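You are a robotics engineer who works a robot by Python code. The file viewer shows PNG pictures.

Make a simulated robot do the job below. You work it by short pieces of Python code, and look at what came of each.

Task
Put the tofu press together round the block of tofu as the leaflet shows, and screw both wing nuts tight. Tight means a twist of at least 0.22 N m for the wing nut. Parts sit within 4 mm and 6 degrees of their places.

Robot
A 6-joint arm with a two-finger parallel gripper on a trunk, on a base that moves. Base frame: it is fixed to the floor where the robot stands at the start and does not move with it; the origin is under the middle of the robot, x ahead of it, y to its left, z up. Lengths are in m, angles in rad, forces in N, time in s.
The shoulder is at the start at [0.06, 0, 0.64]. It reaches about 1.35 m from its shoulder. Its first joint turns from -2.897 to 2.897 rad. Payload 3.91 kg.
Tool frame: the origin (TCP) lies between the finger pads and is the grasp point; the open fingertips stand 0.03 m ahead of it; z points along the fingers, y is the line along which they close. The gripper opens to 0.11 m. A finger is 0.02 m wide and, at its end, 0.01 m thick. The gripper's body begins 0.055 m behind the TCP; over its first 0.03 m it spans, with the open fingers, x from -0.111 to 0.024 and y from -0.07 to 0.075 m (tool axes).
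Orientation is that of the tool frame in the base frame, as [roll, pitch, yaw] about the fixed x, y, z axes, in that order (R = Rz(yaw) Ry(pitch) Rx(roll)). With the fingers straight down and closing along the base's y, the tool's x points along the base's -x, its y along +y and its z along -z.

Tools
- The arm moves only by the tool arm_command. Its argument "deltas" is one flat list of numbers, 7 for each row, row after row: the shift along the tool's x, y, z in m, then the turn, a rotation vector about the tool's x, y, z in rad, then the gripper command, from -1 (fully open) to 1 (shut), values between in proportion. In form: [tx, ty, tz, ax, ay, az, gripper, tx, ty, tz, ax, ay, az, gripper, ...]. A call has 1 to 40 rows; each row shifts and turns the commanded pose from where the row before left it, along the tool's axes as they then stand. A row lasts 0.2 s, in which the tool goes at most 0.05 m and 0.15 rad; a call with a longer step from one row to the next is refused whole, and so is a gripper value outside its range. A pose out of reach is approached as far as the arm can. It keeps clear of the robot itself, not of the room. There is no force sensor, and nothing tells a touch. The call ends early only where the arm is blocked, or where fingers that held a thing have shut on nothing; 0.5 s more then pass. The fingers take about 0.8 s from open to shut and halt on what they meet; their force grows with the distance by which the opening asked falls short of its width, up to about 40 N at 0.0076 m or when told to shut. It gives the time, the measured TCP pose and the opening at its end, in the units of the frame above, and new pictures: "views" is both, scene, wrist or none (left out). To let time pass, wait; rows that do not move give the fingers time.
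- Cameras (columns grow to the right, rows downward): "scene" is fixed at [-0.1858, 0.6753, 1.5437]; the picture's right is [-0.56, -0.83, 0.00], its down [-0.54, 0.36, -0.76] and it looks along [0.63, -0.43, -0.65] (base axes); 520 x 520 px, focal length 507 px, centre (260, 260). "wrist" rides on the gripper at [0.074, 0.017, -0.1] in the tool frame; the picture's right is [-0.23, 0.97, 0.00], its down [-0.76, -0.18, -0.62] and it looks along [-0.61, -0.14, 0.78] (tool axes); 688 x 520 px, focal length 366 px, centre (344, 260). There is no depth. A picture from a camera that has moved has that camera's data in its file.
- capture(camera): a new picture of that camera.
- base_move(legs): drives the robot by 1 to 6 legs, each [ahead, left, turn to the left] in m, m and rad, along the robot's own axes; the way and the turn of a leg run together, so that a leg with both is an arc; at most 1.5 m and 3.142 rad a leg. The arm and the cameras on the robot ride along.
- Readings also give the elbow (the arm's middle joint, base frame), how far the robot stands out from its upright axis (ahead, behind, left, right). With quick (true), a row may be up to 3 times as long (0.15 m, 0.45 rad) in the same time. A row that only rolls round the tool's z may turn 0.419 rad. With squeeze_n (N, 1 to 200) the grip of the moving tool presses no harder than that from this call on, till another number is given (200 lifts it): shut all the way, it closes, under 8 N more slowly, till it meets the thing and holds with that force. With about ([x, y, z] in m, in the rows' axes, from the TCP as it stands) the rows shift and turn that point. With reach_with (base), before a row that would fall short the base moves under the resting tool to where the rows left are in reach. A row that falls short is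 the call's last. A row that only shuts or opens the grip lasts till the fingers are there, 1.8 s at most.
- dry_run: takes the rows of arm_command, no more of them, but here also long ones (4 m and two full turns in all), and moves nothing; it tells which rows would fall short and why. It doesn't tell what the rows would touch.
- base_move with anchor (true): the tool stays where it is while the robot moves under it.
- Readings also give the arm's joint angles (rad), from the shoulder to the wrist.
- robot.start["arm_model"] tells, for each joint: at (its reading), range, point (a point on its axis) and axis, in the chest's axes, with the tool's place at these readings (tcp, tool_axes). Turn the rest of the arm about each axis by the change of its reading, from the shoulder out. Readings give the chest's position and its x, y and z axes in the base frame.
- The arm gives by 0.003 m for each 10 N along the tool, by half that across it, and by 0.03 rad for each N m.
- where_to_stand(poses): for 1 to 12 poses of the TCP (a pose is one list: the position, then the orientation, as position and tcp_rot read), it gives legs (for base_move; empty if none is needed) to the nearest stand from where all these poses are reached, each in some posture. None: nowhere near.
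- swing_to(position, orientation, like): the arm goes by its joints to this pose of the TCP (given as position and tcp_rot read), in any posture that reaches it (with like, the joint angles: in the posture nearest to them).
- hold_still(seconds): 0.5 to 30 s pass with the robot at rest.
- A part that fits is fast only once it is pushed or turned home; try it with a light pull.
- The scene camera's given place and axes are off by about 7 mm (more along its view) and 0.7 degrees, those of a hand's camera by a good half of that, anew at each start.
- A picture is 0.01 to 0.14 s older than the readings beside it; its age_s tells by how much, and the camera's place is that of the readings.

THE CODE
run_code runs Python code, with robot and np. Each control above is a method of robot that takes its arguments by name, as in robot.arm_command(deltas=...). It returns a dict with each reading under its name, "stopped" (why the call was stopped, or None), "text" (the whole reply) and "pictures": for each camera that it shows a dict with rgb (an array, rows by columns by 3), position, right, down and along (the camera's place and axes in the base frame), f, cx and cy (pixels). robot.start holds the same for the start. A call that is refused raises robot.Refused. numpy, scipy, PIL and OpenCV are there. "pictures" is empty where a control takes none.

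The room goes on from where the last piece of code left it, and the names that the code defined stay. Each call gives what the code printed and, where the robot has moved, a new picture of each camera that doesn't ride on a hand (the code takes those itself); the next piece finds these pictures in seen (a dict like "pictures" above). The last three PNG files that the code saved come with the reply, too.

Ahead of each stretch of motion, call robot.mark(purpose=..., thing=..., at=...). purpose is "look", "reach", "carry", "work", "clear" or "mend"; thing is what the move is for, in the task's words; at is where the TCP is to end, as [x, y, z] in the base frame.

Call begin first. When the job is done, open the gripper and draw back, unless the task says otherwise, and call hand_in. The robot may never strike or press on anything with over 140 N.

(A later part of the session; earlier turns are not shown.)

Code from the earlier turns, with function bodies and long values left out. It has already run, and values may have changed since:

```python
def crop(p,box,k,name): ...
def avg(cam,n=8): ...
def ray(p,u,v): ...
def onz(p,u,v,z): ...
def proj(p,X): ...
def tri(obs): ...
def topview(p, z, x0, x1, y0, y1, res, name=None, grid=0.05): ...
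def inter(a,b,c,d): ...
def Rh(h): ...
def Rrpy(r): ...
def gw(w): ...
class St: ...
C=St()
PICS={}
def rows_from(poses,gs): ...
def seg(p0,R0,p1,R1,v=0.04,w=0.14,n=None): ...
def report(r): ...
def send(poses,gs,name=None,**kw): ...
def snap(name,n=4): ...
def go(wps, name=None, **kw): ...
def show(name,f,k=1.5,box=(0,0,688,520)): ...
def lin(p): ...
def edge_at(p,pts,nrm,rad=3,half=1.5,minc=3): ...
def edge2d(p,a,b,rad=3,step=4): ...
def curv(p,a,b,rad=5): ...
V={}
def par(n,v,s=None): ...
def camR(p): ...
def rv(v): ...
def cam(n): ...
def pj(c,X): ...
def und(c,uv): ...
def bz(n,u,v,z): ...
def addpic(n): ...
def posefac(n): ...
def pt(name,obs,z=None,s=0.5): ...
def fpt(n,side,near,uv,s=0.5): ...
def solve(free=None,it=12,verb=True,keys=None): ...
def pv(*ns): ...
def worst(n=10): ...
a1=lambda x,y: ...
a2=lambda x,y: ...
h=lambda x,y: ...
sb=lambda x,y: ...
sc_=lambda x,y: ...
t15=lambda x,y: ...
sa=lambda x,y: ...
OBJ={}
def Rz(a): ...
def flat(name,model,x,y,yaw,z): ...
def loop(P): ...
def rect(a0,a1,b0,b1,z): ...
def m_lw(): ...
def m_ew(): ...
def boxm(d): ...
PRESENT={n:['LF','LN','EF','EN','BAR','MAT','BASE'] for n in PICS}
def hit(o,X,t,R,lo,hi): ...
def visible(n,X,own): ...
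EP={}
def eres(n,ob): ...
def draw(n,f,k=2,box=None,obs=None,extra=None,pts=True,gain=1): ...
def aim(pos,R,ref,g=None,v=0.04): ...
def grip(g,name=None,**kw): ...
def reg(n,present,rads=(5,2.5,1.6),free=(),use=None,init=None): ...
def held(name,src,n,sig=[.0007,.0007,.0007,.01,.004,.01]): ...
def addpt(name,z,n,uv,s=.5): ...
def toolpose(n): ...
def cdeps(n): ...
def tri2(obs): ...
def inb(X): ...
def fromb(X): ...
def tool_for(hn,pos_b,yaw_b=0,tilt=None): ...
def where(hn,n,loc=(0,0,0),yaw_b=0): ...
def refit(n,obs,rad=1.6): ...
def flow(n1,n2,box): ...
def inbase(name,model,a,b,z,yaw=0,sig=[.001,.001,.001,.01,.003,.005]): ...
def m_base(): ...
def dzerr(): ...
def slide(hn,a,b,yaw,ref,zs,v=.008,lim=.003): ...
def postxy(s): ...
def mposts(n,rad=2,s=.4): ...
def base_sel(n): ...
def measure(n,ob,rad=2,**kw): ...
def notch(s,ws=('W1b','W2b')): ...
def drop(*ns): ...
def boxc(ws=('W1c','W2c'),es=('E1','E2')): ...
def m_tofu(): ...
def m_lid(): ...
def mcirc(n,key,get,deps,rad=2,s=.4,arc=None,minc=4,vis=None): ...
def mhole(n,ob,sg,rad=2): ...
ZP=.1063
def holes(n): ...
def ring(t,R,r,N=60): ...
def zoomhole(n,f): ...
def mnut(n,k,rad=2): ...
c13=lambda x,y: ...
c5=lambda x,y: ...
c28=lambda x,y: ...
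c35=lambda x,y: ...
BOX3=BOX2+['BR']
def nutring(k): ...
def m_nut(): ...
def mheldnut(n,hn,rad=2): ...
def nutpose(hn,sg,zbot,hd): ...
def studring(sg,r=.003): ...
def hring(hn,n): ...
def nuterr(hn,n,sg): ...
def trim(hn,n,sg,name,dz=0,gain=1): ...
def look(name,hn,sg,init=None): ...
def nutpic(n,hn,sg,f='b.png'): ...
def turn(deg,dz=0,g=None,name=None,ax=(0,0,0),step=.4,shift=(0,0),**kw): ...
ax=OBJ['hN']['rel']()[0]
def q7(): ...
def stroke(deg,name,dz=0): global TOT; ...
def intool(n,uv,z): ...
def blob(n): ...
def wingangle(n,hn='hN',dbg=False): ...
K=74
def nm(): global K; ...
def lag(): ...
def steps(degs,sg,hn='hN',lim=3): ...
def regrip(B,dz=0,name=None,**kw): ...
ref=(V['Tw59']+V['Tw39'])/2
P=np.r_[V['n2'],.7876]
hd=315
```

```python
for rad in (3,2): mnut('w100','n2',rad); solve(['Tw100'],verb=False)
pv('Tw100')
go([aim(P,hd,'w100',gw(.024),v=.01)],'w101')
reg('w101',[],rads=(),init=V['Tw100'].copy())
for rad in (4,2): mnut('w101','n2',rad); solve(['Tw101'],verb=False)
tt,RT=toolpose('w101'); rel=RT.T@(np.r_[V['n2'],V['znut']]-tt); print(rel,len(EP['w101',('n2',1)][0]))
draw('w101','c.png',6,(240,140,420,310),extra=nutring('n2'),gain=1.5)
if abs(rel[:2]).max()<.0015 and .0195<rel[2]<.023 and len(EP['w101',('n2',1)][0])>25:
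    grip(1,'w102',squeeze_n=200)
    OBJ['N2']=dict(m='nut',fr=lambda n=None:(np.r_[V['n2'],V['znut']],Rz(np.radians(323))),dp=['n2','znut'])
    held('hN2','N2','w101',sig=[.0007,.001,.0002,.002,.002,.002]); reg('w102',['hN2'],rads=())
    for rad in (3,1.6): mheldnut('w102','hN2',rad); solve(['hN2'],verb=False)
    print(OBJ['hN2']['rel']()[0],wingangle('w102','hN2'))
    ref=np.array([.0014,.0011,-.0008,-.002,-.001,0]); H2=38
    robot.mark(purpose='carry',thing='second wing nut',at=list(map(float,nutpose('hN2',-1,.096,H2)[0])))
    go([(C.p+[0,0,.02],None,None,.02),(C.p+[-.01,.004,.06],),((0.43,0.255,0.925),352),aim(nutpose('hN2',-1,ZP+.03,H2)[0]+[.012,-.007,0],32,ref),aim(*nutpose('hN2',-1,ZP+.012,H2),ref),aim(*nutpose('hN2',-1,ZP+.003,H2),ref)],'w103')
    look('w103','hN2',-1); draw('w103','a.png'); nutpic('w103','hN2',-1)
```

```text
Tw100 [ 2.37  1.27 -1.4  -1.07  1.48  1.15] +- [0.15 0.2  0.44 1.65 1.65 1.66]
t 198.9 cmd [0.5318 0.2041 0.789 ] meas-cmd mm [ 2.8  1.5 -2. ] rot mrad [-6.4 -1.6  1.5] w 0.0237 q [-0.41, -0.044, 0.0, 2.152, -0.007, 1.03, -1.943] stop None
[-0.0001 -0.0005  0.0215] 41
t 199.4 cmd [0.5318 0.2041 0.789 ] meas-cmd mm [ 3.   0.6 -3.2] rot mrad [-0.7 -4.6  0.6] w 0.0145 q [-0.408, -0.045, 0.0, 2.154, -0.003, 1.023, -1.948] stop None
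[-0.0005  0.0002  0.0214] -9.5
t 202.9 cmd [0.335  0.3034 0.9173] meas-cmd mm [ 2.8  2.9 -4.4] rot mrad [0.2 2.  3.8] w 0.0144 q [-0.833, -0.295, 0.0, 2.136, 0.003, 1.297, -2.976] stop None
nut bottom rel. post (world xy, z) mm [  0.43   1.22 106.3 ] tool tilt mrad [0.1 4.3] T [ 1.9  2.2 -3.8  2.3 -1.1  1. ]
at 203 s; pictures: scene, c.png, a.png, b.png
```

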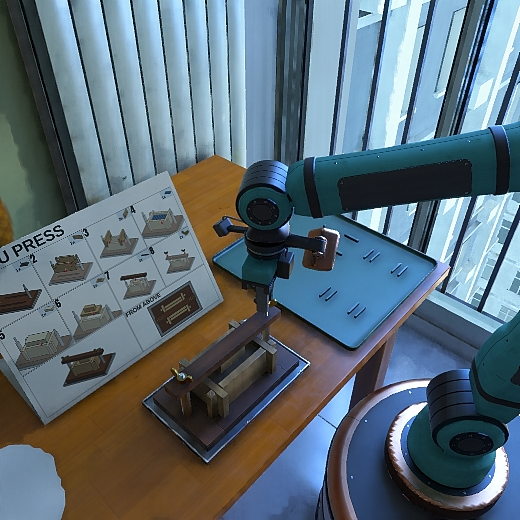

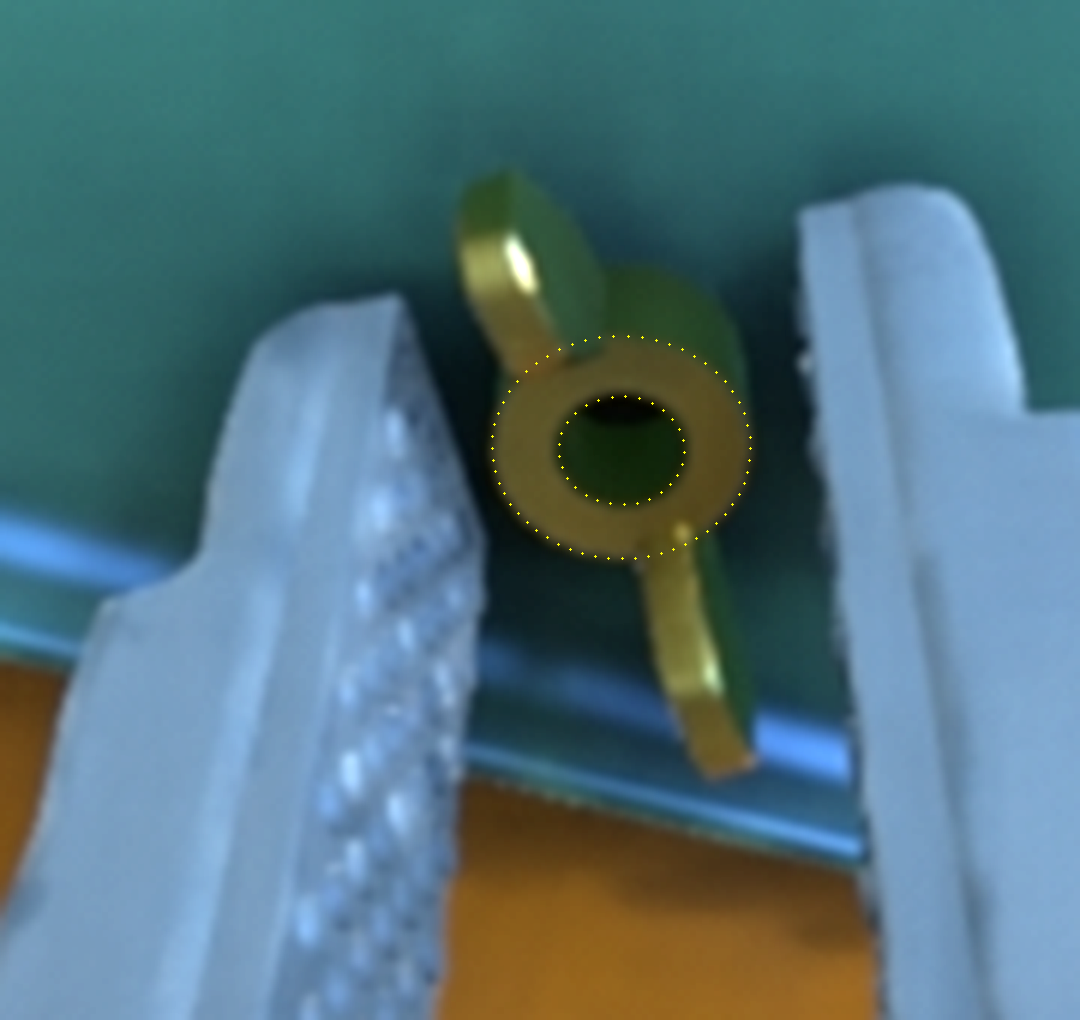

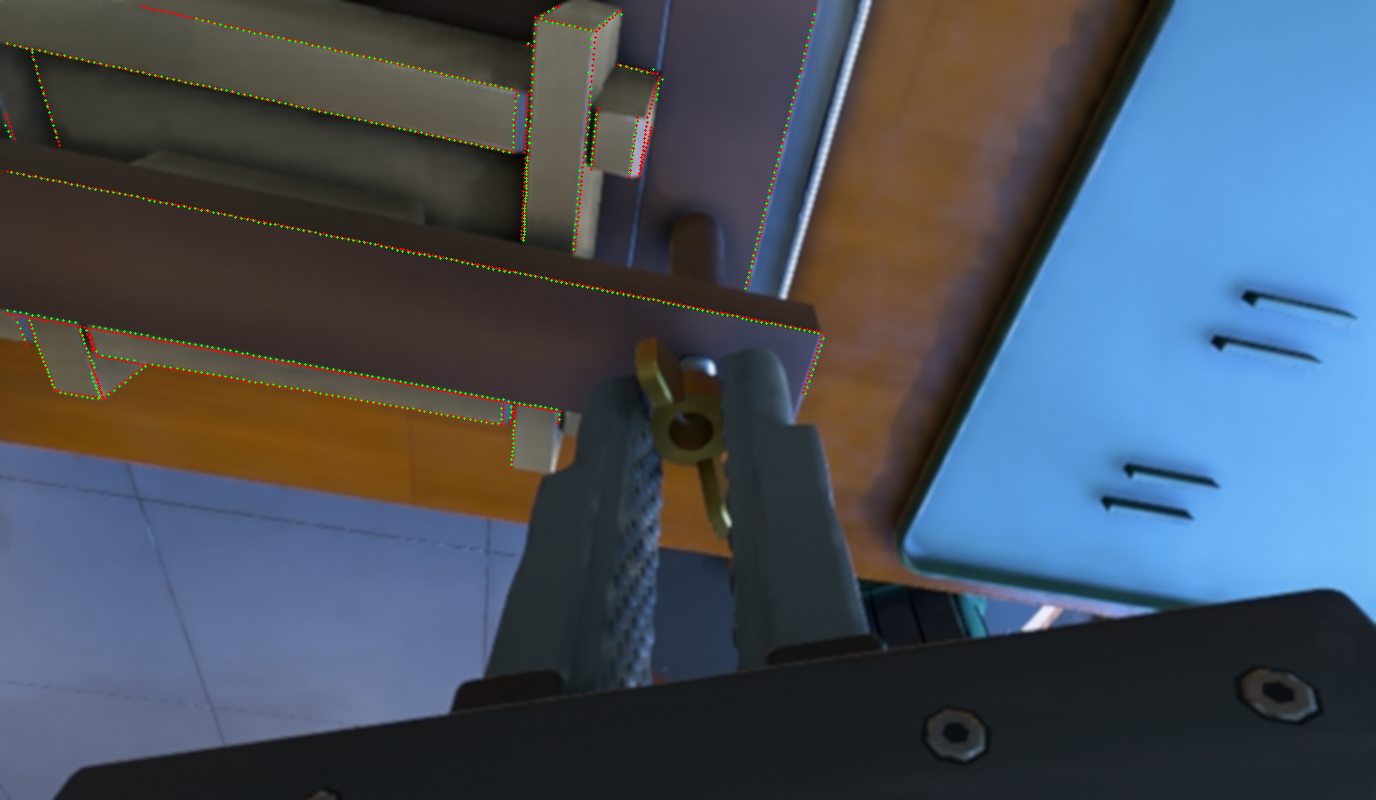

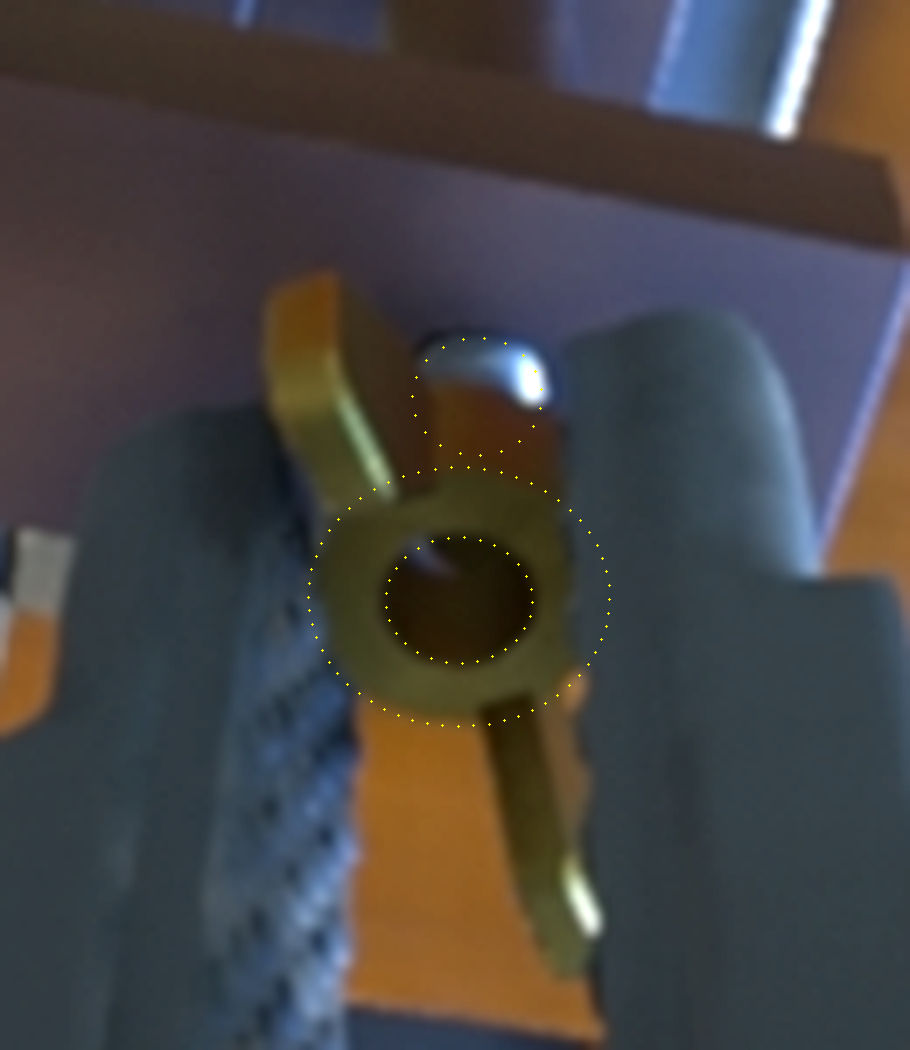

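```python
b=trim('hN2','w103',-1,'w104',dz=.0003)
if np.linalg.norm(b[:2])<.0007:
    robot.mark(purpose='work',thing='second wing nut',at=list(map(float,nutpose('hN2',-1,.091,H2)[0])))
    go([(C.p+[-b[0]*.5,-b[1]*.5,-.005],None,None,.0025)],'w105'); b=look('w105','hN2',-1,V['Tw104'].copy())
    if b[2]<.1035:
        go([(C.p+[0,0,.0958-b[2]-.0025],None,None,.003)],'w106'); b=look('w106','hN2',-1,V['Tw105']+[0,0,.002,0,0,0])
n=list(PICS)[-1]; nutpic(n,'hN2',-1)
```

```text
nut bottom rel. post (world xy, z) mm [  0.43   1.22 106.3 ] tool tilt mrad [0.1 4.3] T [ 1.9  2.2 -3.8  2.3 -1.1  1. ]
t 203.5 cmd [0.3345 0.3021 0.9176] meas-cmd mm [ 3.3  2.5 -5. ] rot mrad [0.8 1.2 3.8] w 0.0144 q [-0.831, -0.298, 0.0, 2.138, 0.003, 1.297, -2.978] stop None
nut bottom rel. post (world xy, z) mm [ -0.09  -0.68 106.61] tool tilt mrad [1.3 3.6] T [ 1.8  1.6 -3.8  1.6 -2.3  1. ]
t 204.4 cmd [0.3346 0.3025 0.9126] meas-cmd mm [ 2.6  0.6 -3.3] rot mrad [0.8 1.2 1.8] w 0.0144 q [-0.833, -0.297, 0.0, 2.145, 0.002, 1.29, -2.976] stop None
nut bottom rel. post (world xy, z) mm [ -0.9   -0.6  102.76] tool tilt mrad [0.8 3.4] T [ 0.9  1.3 -2.6  1.4 -1.8  0.6]
t 205.5 cmd [0.3346 0.3025 0.9031] meas-cmd mm [ 3.1  0.4 -1.4] rot mrad [0.8 1.2 3.8] w 0.0147 q [-0.833, -0.295, 0.0, 2.157, 0.003, 1.276, -2.978] stop None
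nut bottom rel. post (world xy, z) mm [-0.58 -0.34 95.48] tool tilt mrad [0.2 3.6] T [ 1.3  1.6 -0.5  1.6 -1.2  1.1]
at 205 s; pictures: scene, b.png
```

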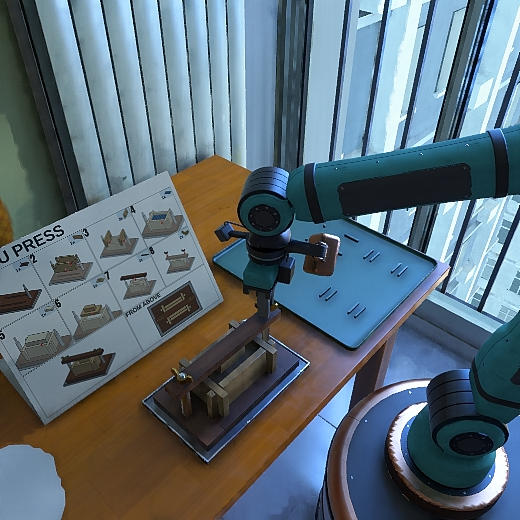

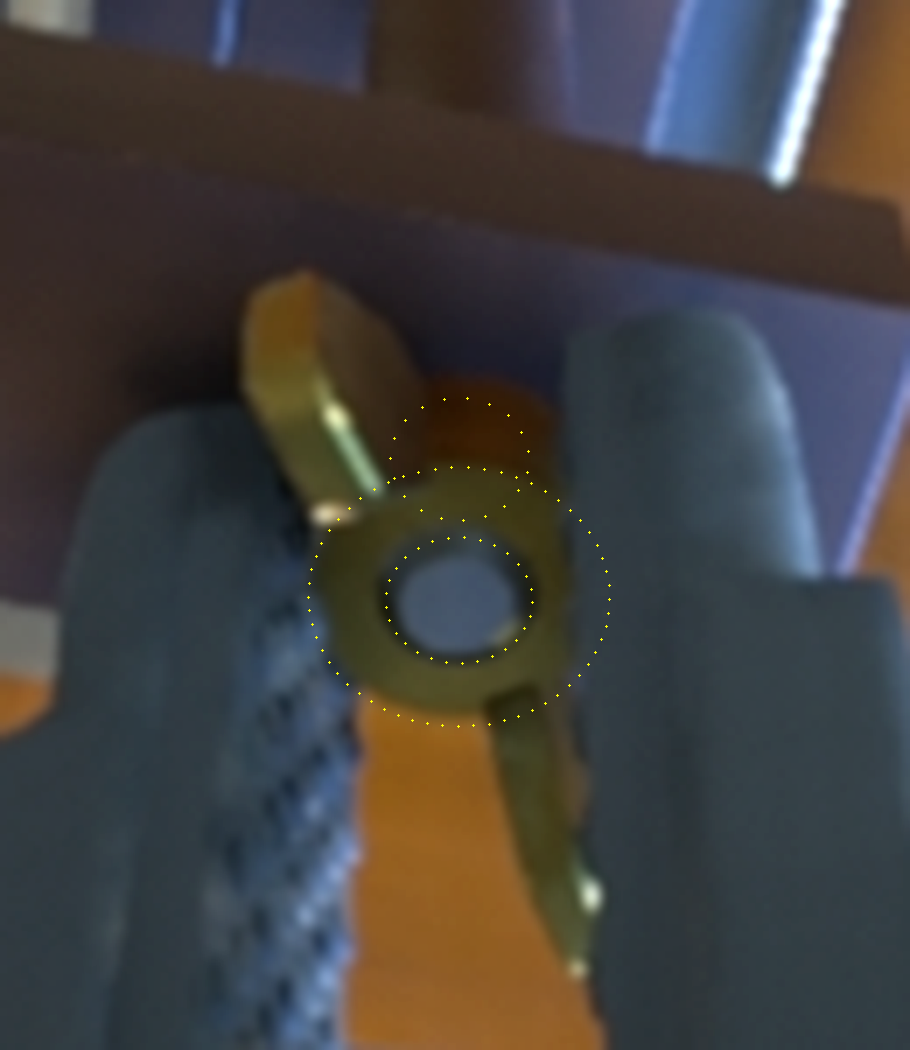

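```python
K=106; TOT=0; PITCH=0; ax=OBJ['hN2']['rel']()[0]*[.6,1,1]; print(wingangle('w106','hN2'))
stroke(341,nm()); b0=look(f'w{K}','hN2',-1); print(wingangle(f'w{K}','hN2')); nutpic(f'w{K}','hN2',-1,'a.png')
go([(C.p+[0,0,.004],)],nm()); b1=look(f'w{K}','hN2',-1,V[f'Tw{K-1}']-[0,0,.003,0,0,0]); nutpic(f'w{K}','hN2',-1)
```

```text
-13.5
t 209.0 cmd [0.3345 0.3025 0.9031] meas-cmd mm [ 2.1  2.4 -2. ] rot mrad [ 1.9 -4.2  6.2] w 0.0139 q [-0.834, -0.295, 0.0, 2.159, -0.002, 1.272, 2.974] stop None
total 341
nut bottom rel. post (world xy, z) mm [-0.28 -0.67 94.3 ] tool tilt mrad [2.2 3.5] T [ 1.4  1.3 -1.6  1.5 -3.2  8.6]
-24.0
t 209.5 cmd [0.3345 0.3025 0.9071] meas-cmd mm [ 2.1  2.3 -5.9] rot mrad [-0.6 -6.2  3.1] w 0.0139 q [-0.834, -0.297, 0.0, 2.161, -0.002, 1.272, 2.978] stop None
nut bottom rel. post (world xy, z) mm [-0.29 -0.66 94.32] tool tilt mrad [2.8 3.1] T [ 1.4  1.3 -5.6  1.1 -3.8  4.9]
at 210 s; pictures: scene, a.png, b.png
```

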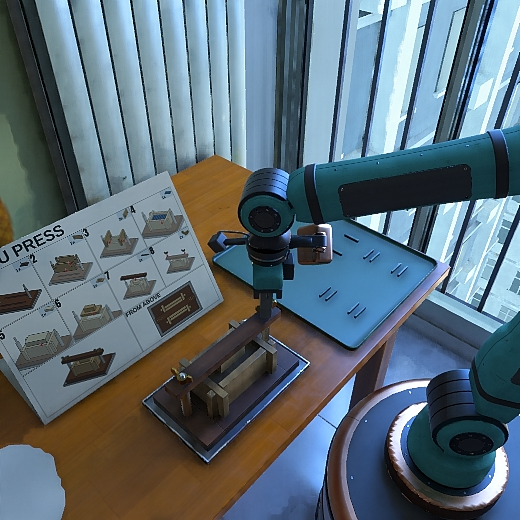

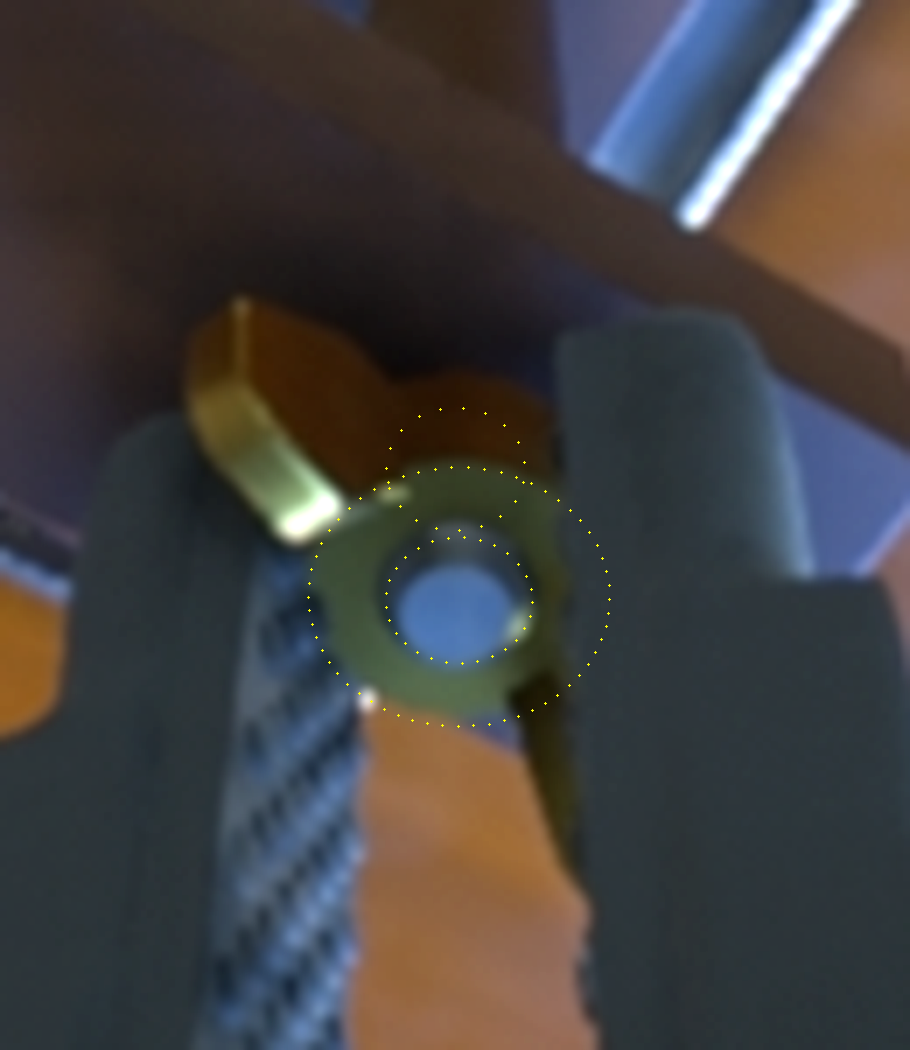

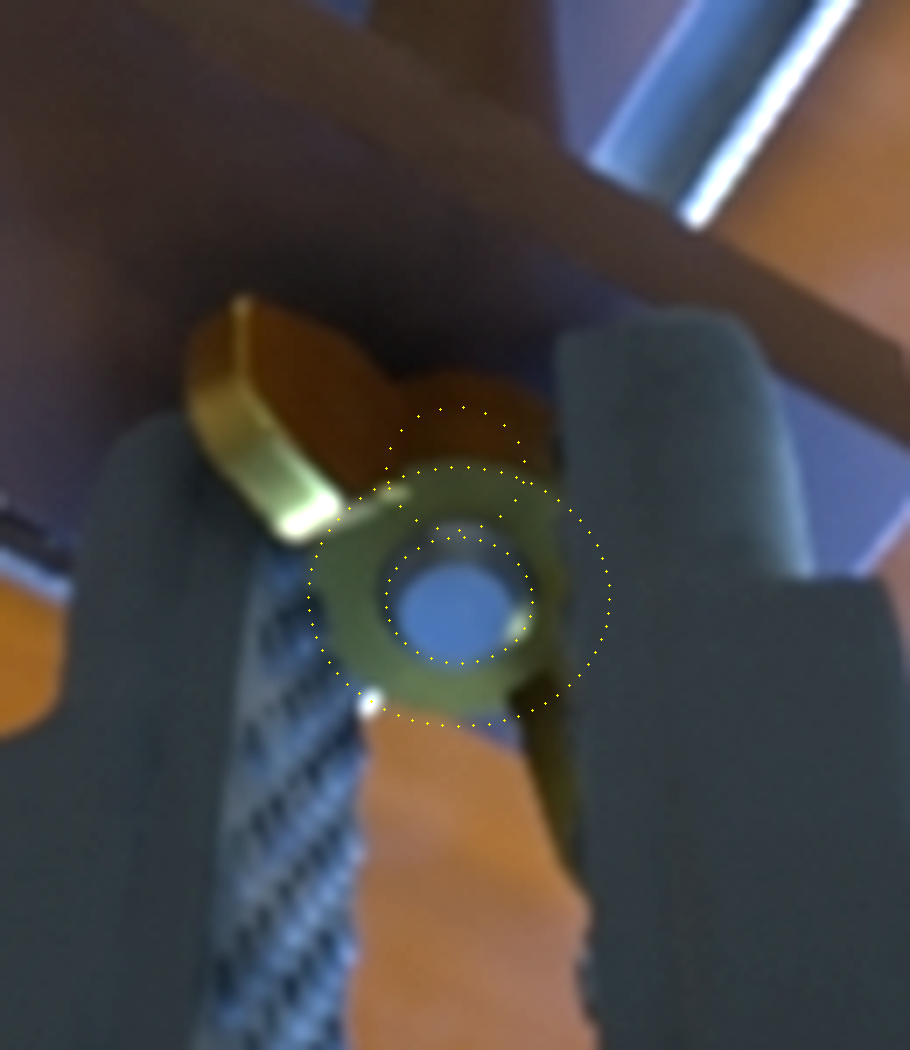

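```python
TOT=331; PITCH=.00125
for B,dz in [(228,-.0022),(337,0),(337,0)]:
    regrip(B,dz,nm()); ph0=wingangle(f'w{K}','hN2')
    if not .013<C.r['gripper_width']<.016: print('odd grip'); break
    stroke(B,nm()); b=look(f'w{K}','hN2',-1); ph=wingangle(f'w{K}','hN2'); print('wing',ph0,ph)
    if abs(ph-ph0)>8 or lag()>12 or C.r['stopped']: break
nutpic(f'w{K}','hN2',-1)
```

```text
t 210.3 cmd [0.3345 0.3025 0.9049] meas-cmd mm [ 2.4  0.2 -4.4] rot mrad [-0.6 -6.2  3.1] w 0.0519 q [-0.833, -0.297, 0.0, 2.159, -0.002, 1.274, 2.976] stop None
t 212.8 cmd [0.3347 0.302  0.9049] meas-cmd mm [ 2.3 -0.6 -2.5] rot mrad [ 1.3 -1.8  1. ] w 0.0519 q [-0.831, -0.297, 0.0, 2.159, 0.0, 1.276, -1.004] stop None
t 213.6 cmd [0.3347 0.302  0.9049] meas-cmd mm [ 2.8  0.  -2.5] rot mrad [ 1.3 -1.8  1. ] w 0.0139 q [-0.831, -0.297, 0.0, 2.157, 0.0, 1.278, -1.004] stop None
t 216.2 cmd [0.3345 0.3025 0.9041] meas-cmd mm [ 3.5  1.6 -2. ] rot mrad [ 3.1 -2.4  3.2] w 0.0139 q [-0.834, -0.295, 0.0, 2.157, 0.0, 1.272, 2.979] stop None
total 559
nut bottom rel. post (world xy, z) mm [ 0.35  0.33 95.05] tool tilt mrad [2.  5.2] T [ 2.1  2.2 -1.9  3.2 -3.   4.2]
wing 23.5 24.2
t 217.0 cmd [0.3345 0.3025 0.9041] meas-cmd mm [ 1.4  0.9 -3.6] rot mrad [ 3.4 -3.8  0.2] w 0.0519 q [-0.833, -0.297, 0.0, 2.159, 0.0, 1.272, 2.979] stop None
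t 220.6 cmd [0.3346 0.3025 0.9041] meas-cmd mm [ 1.9  2.  -4.4] rot mrad [-0.8 -3.8  1.6] w 0.0519 q [-0.834, -0.297, 0.0, 2.161, -0.002, 1.272, -2.902] stop None
t 221.4 cmd [0.3346 0.3025 0.9041] meas-cmd mm [ 1.8  2.  -4.4] rot mrad [-0.8 -3.8  1.6] w 0.0148 q [-0.833, -0.295, 0.0, 2.161, 0.0, 1.272, -2.904] stop None
t 225.0 cmd [0.3345 0.3025 0.9029] meas-cmd mm [ 2.3  1.8 -4. ] rot mrad [-2.3 -5.1  1.2] w 0.0148 q [-0.836, -0.295, 0.0, 2.162, -0.005, 1.271, 2.981] stop None
total 896
nut bottom rel. post (world xy, z) mm [-0.67 -1.29 93.13] tool tilt mrad [3.2 1.1] T [ 1.   0.7 -2.6 -0.9 -4.2  2.8]
wing -0.5 -0.5
t 225.8 cmd [0.3345 0.3025 0.9029] meas-cmd mm [ 2.   1.6 -4. ] rot mrad [-2.3 -5.1  1.2] w 0.0516 q [-0.834, -0.295, 0.0, 2.162, -0.005, 1.272, 2.983] stop None
t 229.5 cmd [0.3346 0.3025 0.9029] meas-cmd mm [ 2.7  2.  -4.1] rot mrad [ 0.4 -1.8  2.6] w 0.0516 q [-0.833, -0.293, 0.0, 2.161, -0.002, 1.272, -2.906] stop None
t 230.3 cmd [0.3346 0.3025 0.9029] meas-cmd mm [ 4.   1.3 -3.4] rot mrad [-4.2  1.1  3.6] w 0.0137 q [-0.833, -0.291, 0.0, 2.159, 0.0, 1.274, -2.908] stop None
t 233.9 cmd [0.3345 0.3025 0.9018] meas-cmd mm [ 1.3  1.1 -3.4] rot mrad [ 2.2 -5.6  3.2] w 0.0137 q [-0.834, -0.295, 0.0, 2.164, -0.002, 1.265, 2.978] stop None
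total 1233
nut bottom rel. post (world xy, z) mm [-0.06 -0.3  91.96] tool tilt mrad [4.4 4.6] T [ 1.6  1.6 -2.6  2.6 -5.4  3.1]
wing -24.2 -24.5
at 234 s; pictures: scene, b.png
```

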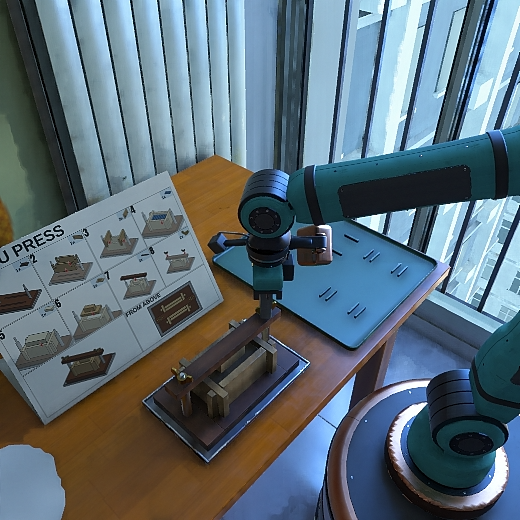

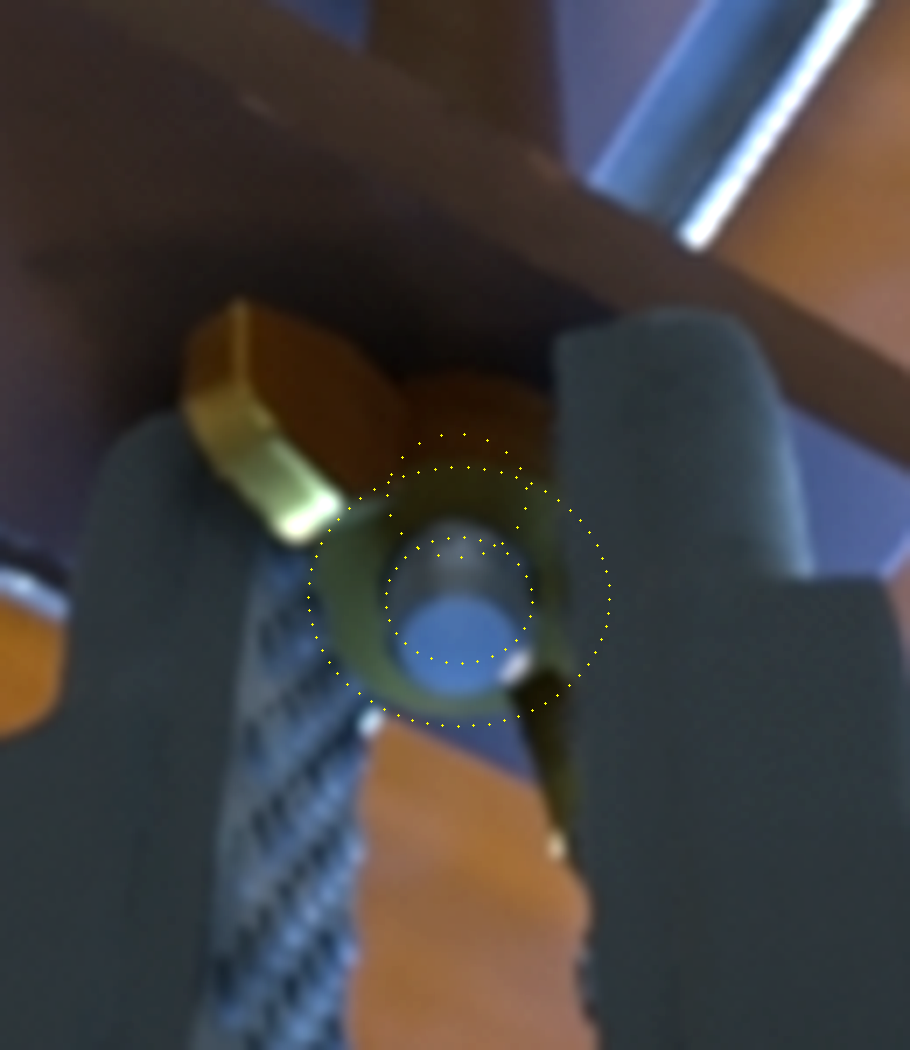

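```python
regrip(340,0,nm(),squeeze_n=18); ph=wingangle(f'w{K}','hN2'); print('wing',ph); TOT+=ph+44.5
if .013<C.r['gripper_width']<.016:
    for d in [120,25,20,15,15,15,15,15,15,15,15,15]:
        stroke(d,nm()); b=look(f'w{K}','hN2',-1); ph=wingangle(f'w{K}','hN2'); print('   wing',ph,'lag',round(lag(),1))
        if ph<-33.5 or lag()>14 or C.r['stopped']: break
else: look(f'w{K}','hN2',-1)
nutpic(f'w{K}','hN2',-1)
```

```text
t 234.7 cmd [0.3345 0.3025 0.9018] meas-cmd mm [ 3.2  0.7 -4.6] rot mrad [ 1.1 -7.3  0.1] w 0.0518 q [-0.833, -0.295, 0.0, 2.166, -0.002, 1.264, 2.979] stop None
t 238.4 cmd [0.3346 0.3025 0.9018] meas-cmd mm [ 2.1  0.9 -3.6] rot mrad [-1.3 -3.   5.2] w 0.0518 q [-0.833, -0.293, 0.0, 2.162, -0.002, 1.271, -2.96] stop None
t 240.9 cmd [0.3346 0.3025 0.9018] meas-cmd mm [ 1.9  1.2 -3.7] rot mrad [-2.5 -1.4  5.2] w 0.0142 q [-0.833, -0.291, 0.0, 2.162, 0.0, 1.271, -2.96] stop None
wing -30.2
t 242.9 cmd [0.3346 0.3019 0.9013] meas-cmd mm [ 2.   1.8 -3.6] rot mrad [-4.3  1.3  1.6] w 0.0141 q [-0.833, -0.291, 0.0, 2.162, 0.0, 1.272, -0.862] stop None
total 1367.3
nut bottom rel. post (world xy, z) mm [ 0.37  1.   91.07] tool tilt mrad [-4.7 -2. ] T [ 2.2  2.7 -3.1 -3.9  3.7  1.2]
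   wing -28.2 lag 1.6
t 244.0 cmd [0.3345 0.3019 0.9013] meas-cmd mm [ 3.   2.  -3.5] rot mrad [-4.7  0.5  5. ] w 0.0143 q [-0.833, -0.291, 0.0, 2.162, 0.0, 1.271, -0.428] stop None
total 1392.3
nut bottom rel. post (world xy, z) mm [ 0.62  0.86 91.12] tool tilt mrad [-0.9 -2.6] T [ 2.2  2.6 -3.  -4.6 -0.1  3. ]
   wing -26.3 lag 5.0
t 244.9 cmd [0.3344 0.3019 0.9012] meas-cmd mm [ 3.1  1.9 -3.5] rot mrad [0.4 0.4 3. ] w 0.0143 q [-0.833, -0.293, 0.0, 2.164, 0.0, 1.269, -0.08] stop None
total 1412.3
nut bottom rel. post (world xy, z) mm [ 0.82  0.74 91.19] tool tilt mrad [0.7 0.4] T [ 2.3  2.4 -2.8 -1.6 -1.7  5. ]
   wing -25.8 lag 3.0
t 245.7 cmd [0.3343 0.3019 0.9011] meas-cmd mm [ 3.2  1.8 -3.4] rot mrad [ 3.3 -2.   9.8] w 0.0143 q [-0.831, -0.295, 0.0, 2.164, 0.002, 1.267, 0.176] stop None
total 1427.3
nut bottom rel. post (world xy, z) mm [ 0.93  0.55 91.01] tool tilt mrad [-0.7  1.4] T [ 2.4  2.2 -3.  -0.6 -0.3  9.2]
   wing -20.5 lag 9.8
t 246.5 cmd [0.3342 0.3019 0.9011] meas-cmd mm [ 3.2  1.8 -3.5] rot mrad [ 5.2 -1.3  6.6] w 0.0143 q [-0.831, -0.293, 0.0, 2.164, 0.003, 1.265, 0.44] stop None
total 1442.3
nut bottom rel. post (world xy, z) mm [ 1.09  0.3  90.86] tool tilt mrad [-3.   3.9] T [ 2.6  2.  -3.1  1.9  2.   6.4]
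   wing -26.3 lag 6.6
t 247.3 cmd [0.3342 0.302  0.901 ] meas-cmd mm [ 2.9  1.7 -3.4] rot mrad [ 4.2 -5.3  4.4] w 0.0146 q [-0.833, -0.297, 0.0, 2.166, 0.0, 1.264, 0.705] stop None
total 1457.3
nut bottom rel. post (world xy, z) mm [ 0.82  0.03 90.98] tool tilt mrad [1.3 6. ] T [ 2.2  1.7 -2.9  4.  -2.4  6.5]
   wing -30.0 lag 4.4
t 248.1 cmd [0.3341 0.3021 0.901 ] meas-cmd mm [ 3.2  1.7 -3.5] rot mrad [ 1.6 -1.5 13. ] w 0.0149 q [-0.831, -0.293, 0.0, 2.164, 0.002, 1.267, 0.956] stop None
total 1472.3
nut bottom rel. post (world xy, z) mm [ 0.65 -0.18 91.21] tool tilt mrad [-2.5  2.3] T [ 2.1  1.6 -2.6  0.3  1.5 12.1]
   wing -31.8 lag 13.0
t 248.9 cmd [0.3341 0.3022 0.9009] meas-cmd mm [ 3.2  1.6 -3.4] rot mrad [ 2.3 -2.8 24.8] w 0.0156 q [-0.833, -0.295, 0.0, 2.166, 0.002, 1.265, 1.211] stop None
total 1487.3
nut bottom rel. post (world xy, z) mm [ 0.88 -0.15 90.92] tool tilt mrad [-3.9 -1.1] T [ 2.4  1.8 -2.8 -3.   2.8 21.4]
   wing -35.5 lag 24.8
at 249 s; pictures: scene, b.png
```

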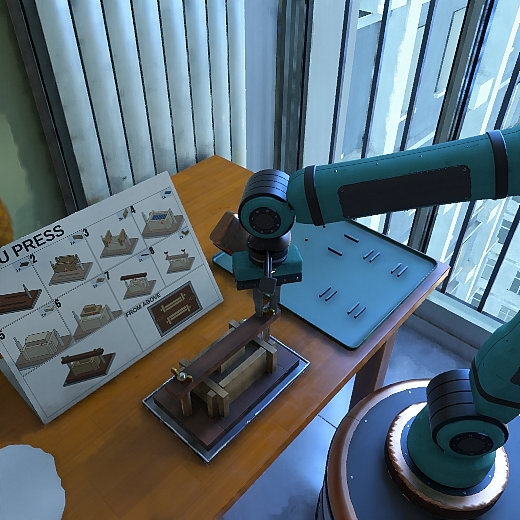

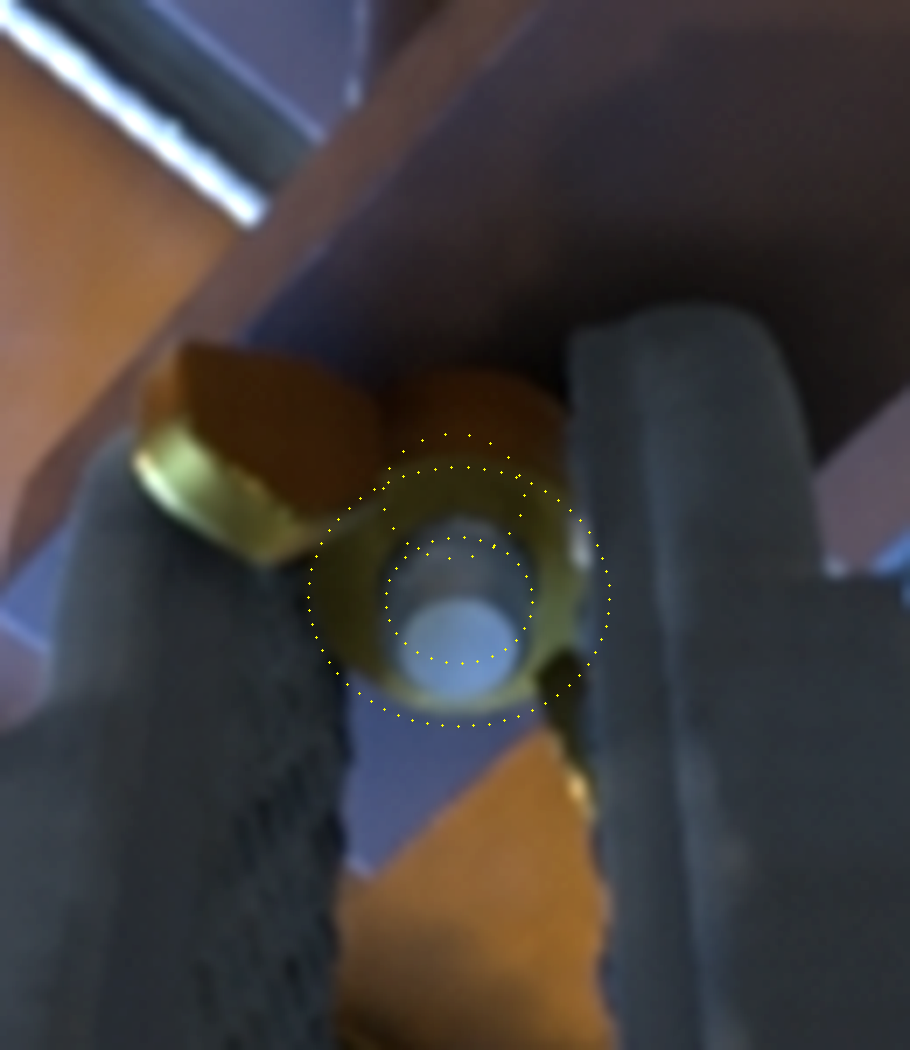

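```python
drop(*[f'w{k}' for k in range(100,K+1)])
robot.mark(purpose='clear',thing='second wing nut',at=[0.30,0.33,1.04])
grip(gw(.06),nm()); print('wing after release',wingangle(f'w{K}','hN2'),'lag',lag())
go([(C.p+[0,0,.03],None,gw(.11),.03),((0.30,0.33,1.04),175)],'w200')
PICS['s200']=avg('scene',8); PRESENT['s200']=BOX3
old={k:V[k].copy() for k in BOX3 if k!='BASE'}
for k in old: inbase(k+'f',OBJ[k]['m'],*V[k][:3],{'E1':-90,'E2':90}.get(k,0),sig=[.002,.002,.002,.01,.01,.01])
FIN=[k+'f' for k in old]
reg('w200',FIN+['BASE'],rads=(5,3)); reg('w200',FIN+['BASE'],free=FIN,rads=(2,1.6),init=V['Tw200'].copy()); pv(*FIN)
draw('w200','a.png',obs=[]); draw('s200','b.png',6,(135,280,315,470),obs=[],gain=1.4)
print('nut1 shift',flow('s100','s200',(168,364,196,388)),'leaflet',flow('s0','s200',(20,240,190,340)),'tray',flow('s0','s200',(330,325,380,355)),'pan',flow('s0','s200',(190,440,230,470)))
```

```text
t 249.7 cmd [0.3341 0.3022 0.9009] meas-cmd mm [ 1.8  1.9 -5. ] rot mrad [ 0.8 -1.1 -0.2] w 0.0598 q [-0.833, -0.295, 0.0, 2.166, 0.002, 1.265, 1.234] stop None
wing after release -34.0 lag -0.16970309758278415
t 251.1 cmd [0.3  0.33 1.04] meas-cmd mm [ 2.5  0.5 -4.1] rot mrad [ 0.2 -5.   2.7] w 0.1095 q [-0.944, -0.316, 0.0, 1.929, -0.003, 1.524, 1.028] stop None
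E1f [ 59.78   0.19  61.59   3.17  -7.69 -13.38] +- [0.5  0.78 1.56 8.85 6.88 3.89]
E2f [-63.19   0.48  61.71  -0.46  -0.77  -0.79] +- [0.22 0.17 0.61 2.61 4.19 2.18]
W1cf [ -1.2  -35.03  61.65  -1.18   4.7   -4.49] +- [0.24 0.23 0.59 9.46 7.97 4.14]
W2cf [-1.31 35.18 62.12 -7.46 -2.54  0.33] +- [0.34 0.34 1.64 7.1  7.98 2.87]
LDf [-1.24  1.03 49.88 -1.24 -0.12  3.42] +- [0.25 2.   0.69 9.95 9.93 8.62]
BRf [ 0.45 -0.03 94.22 -6.26  0.37 -6.15] +- [0.59 0.41 1.18 9.05 8.27 3.23]
nut1 shift [ 0.37 -0.34] leaflet [ 0.03 -0.  ] tray [-0.88 -0.09] pan [ 0.38 -0.41]
at 251 s; pictures: scene, a.png, b.png
```

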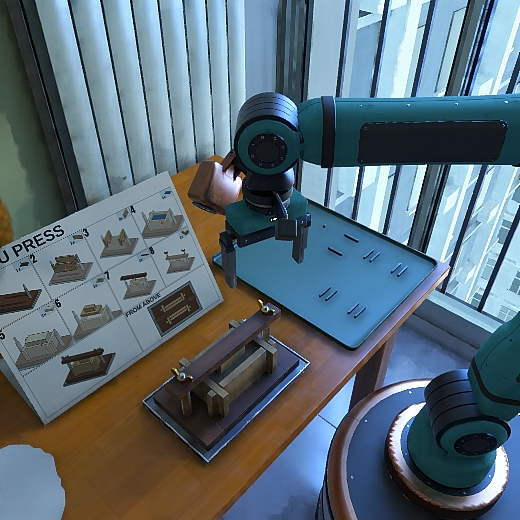

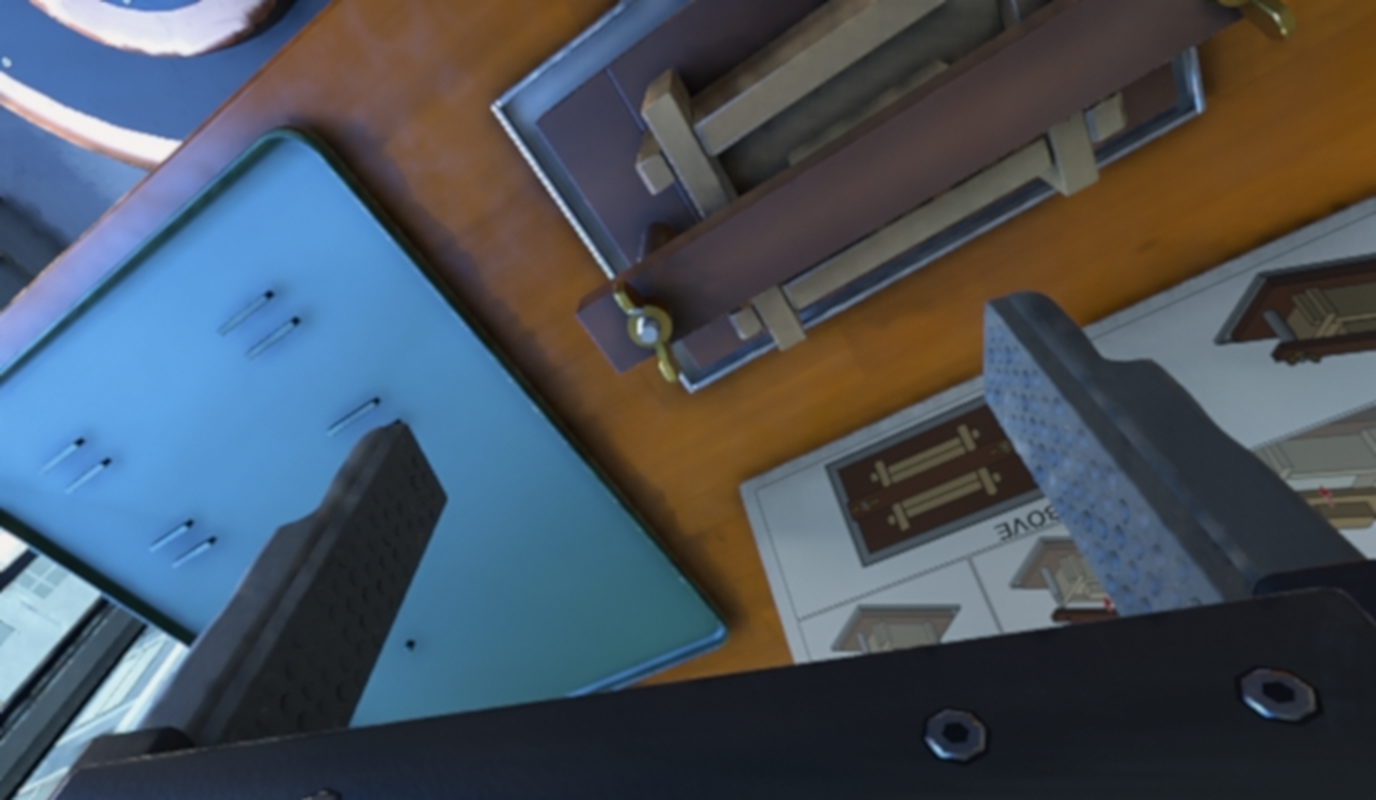

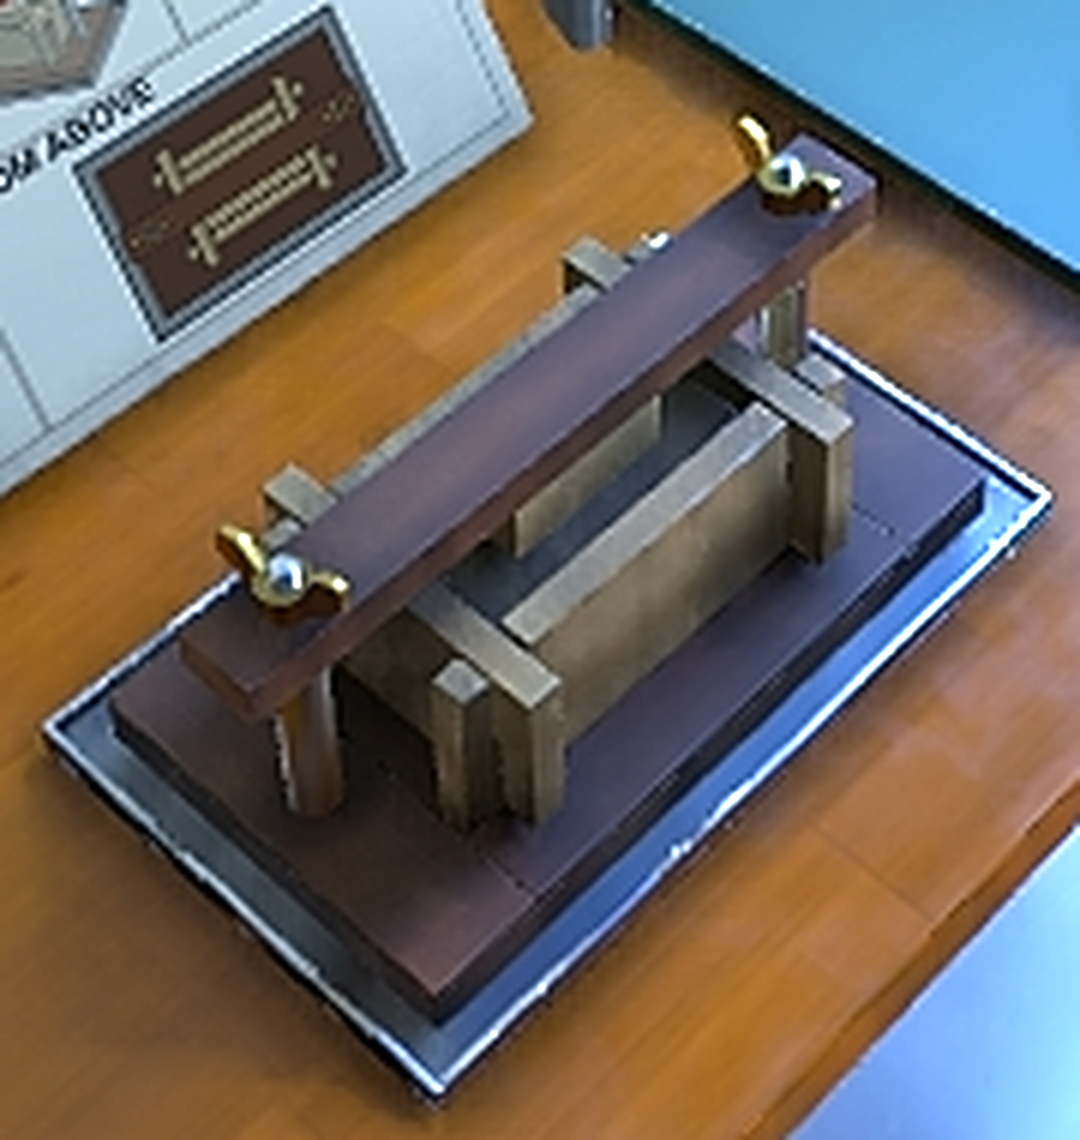

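```python
B0=V['BASE'].copy(); PRESENT['s200']=FIN+['BASE']
for k in old: V[k+'f'][:]=old[k]
sel=lambda k:k[1] in ('w200','s200')
for it,rad in enumerate((2,1.6,1.4)):
    for n in ('w200','s200'): refit(n,PRESENT[n],rad if n[0]=='w' else 1.3)
    solve(['BASE','Tw200']+(FIN if it else []),keys=sel,verb=False)
print('base change mm,mrad',(V['BASE']-B0)*1e3); pv(*FIN)
```

```text
base change mm,mrad [-0.3354 -0.5741 -3.5416]
E1f [59.72  0.97 61.81 -1.71 -5.07 -2.76] +- [0.19 0.3  0.48 4.47 4.63 2.93]
E2f [-62.95   0.23  60.66  -6.6    4.44   5.34] +- [0.2  0.16 0.44 4.61 5.09 2.5 ]
W1cf [ -0.83 -34.82  61.54  -0.48  -0.96   2.02] +- [0.22 0.23 0.47 9.41 6.92 4.01]
W2cf [ -1.6   35.05  60.26   4.86 -16.4    7.06] +- [0.21 0.21 0.57 5.43 4.69 2.29]
LDf [-0.96  1.03 50.98  0.2   9.24 -3.04] +- [0.24 2.   0.47 9.91 7.68 8.66]
BRf [-0.5  -0.81 90.13  7.62  3.73 -3.63] +- [0.29 0.3  0.63 7.52 2.55 2.17]
at 251 s; pictures: none, as the robot has not moved
```

Request:
hand_in()

```text
Handed in.
```

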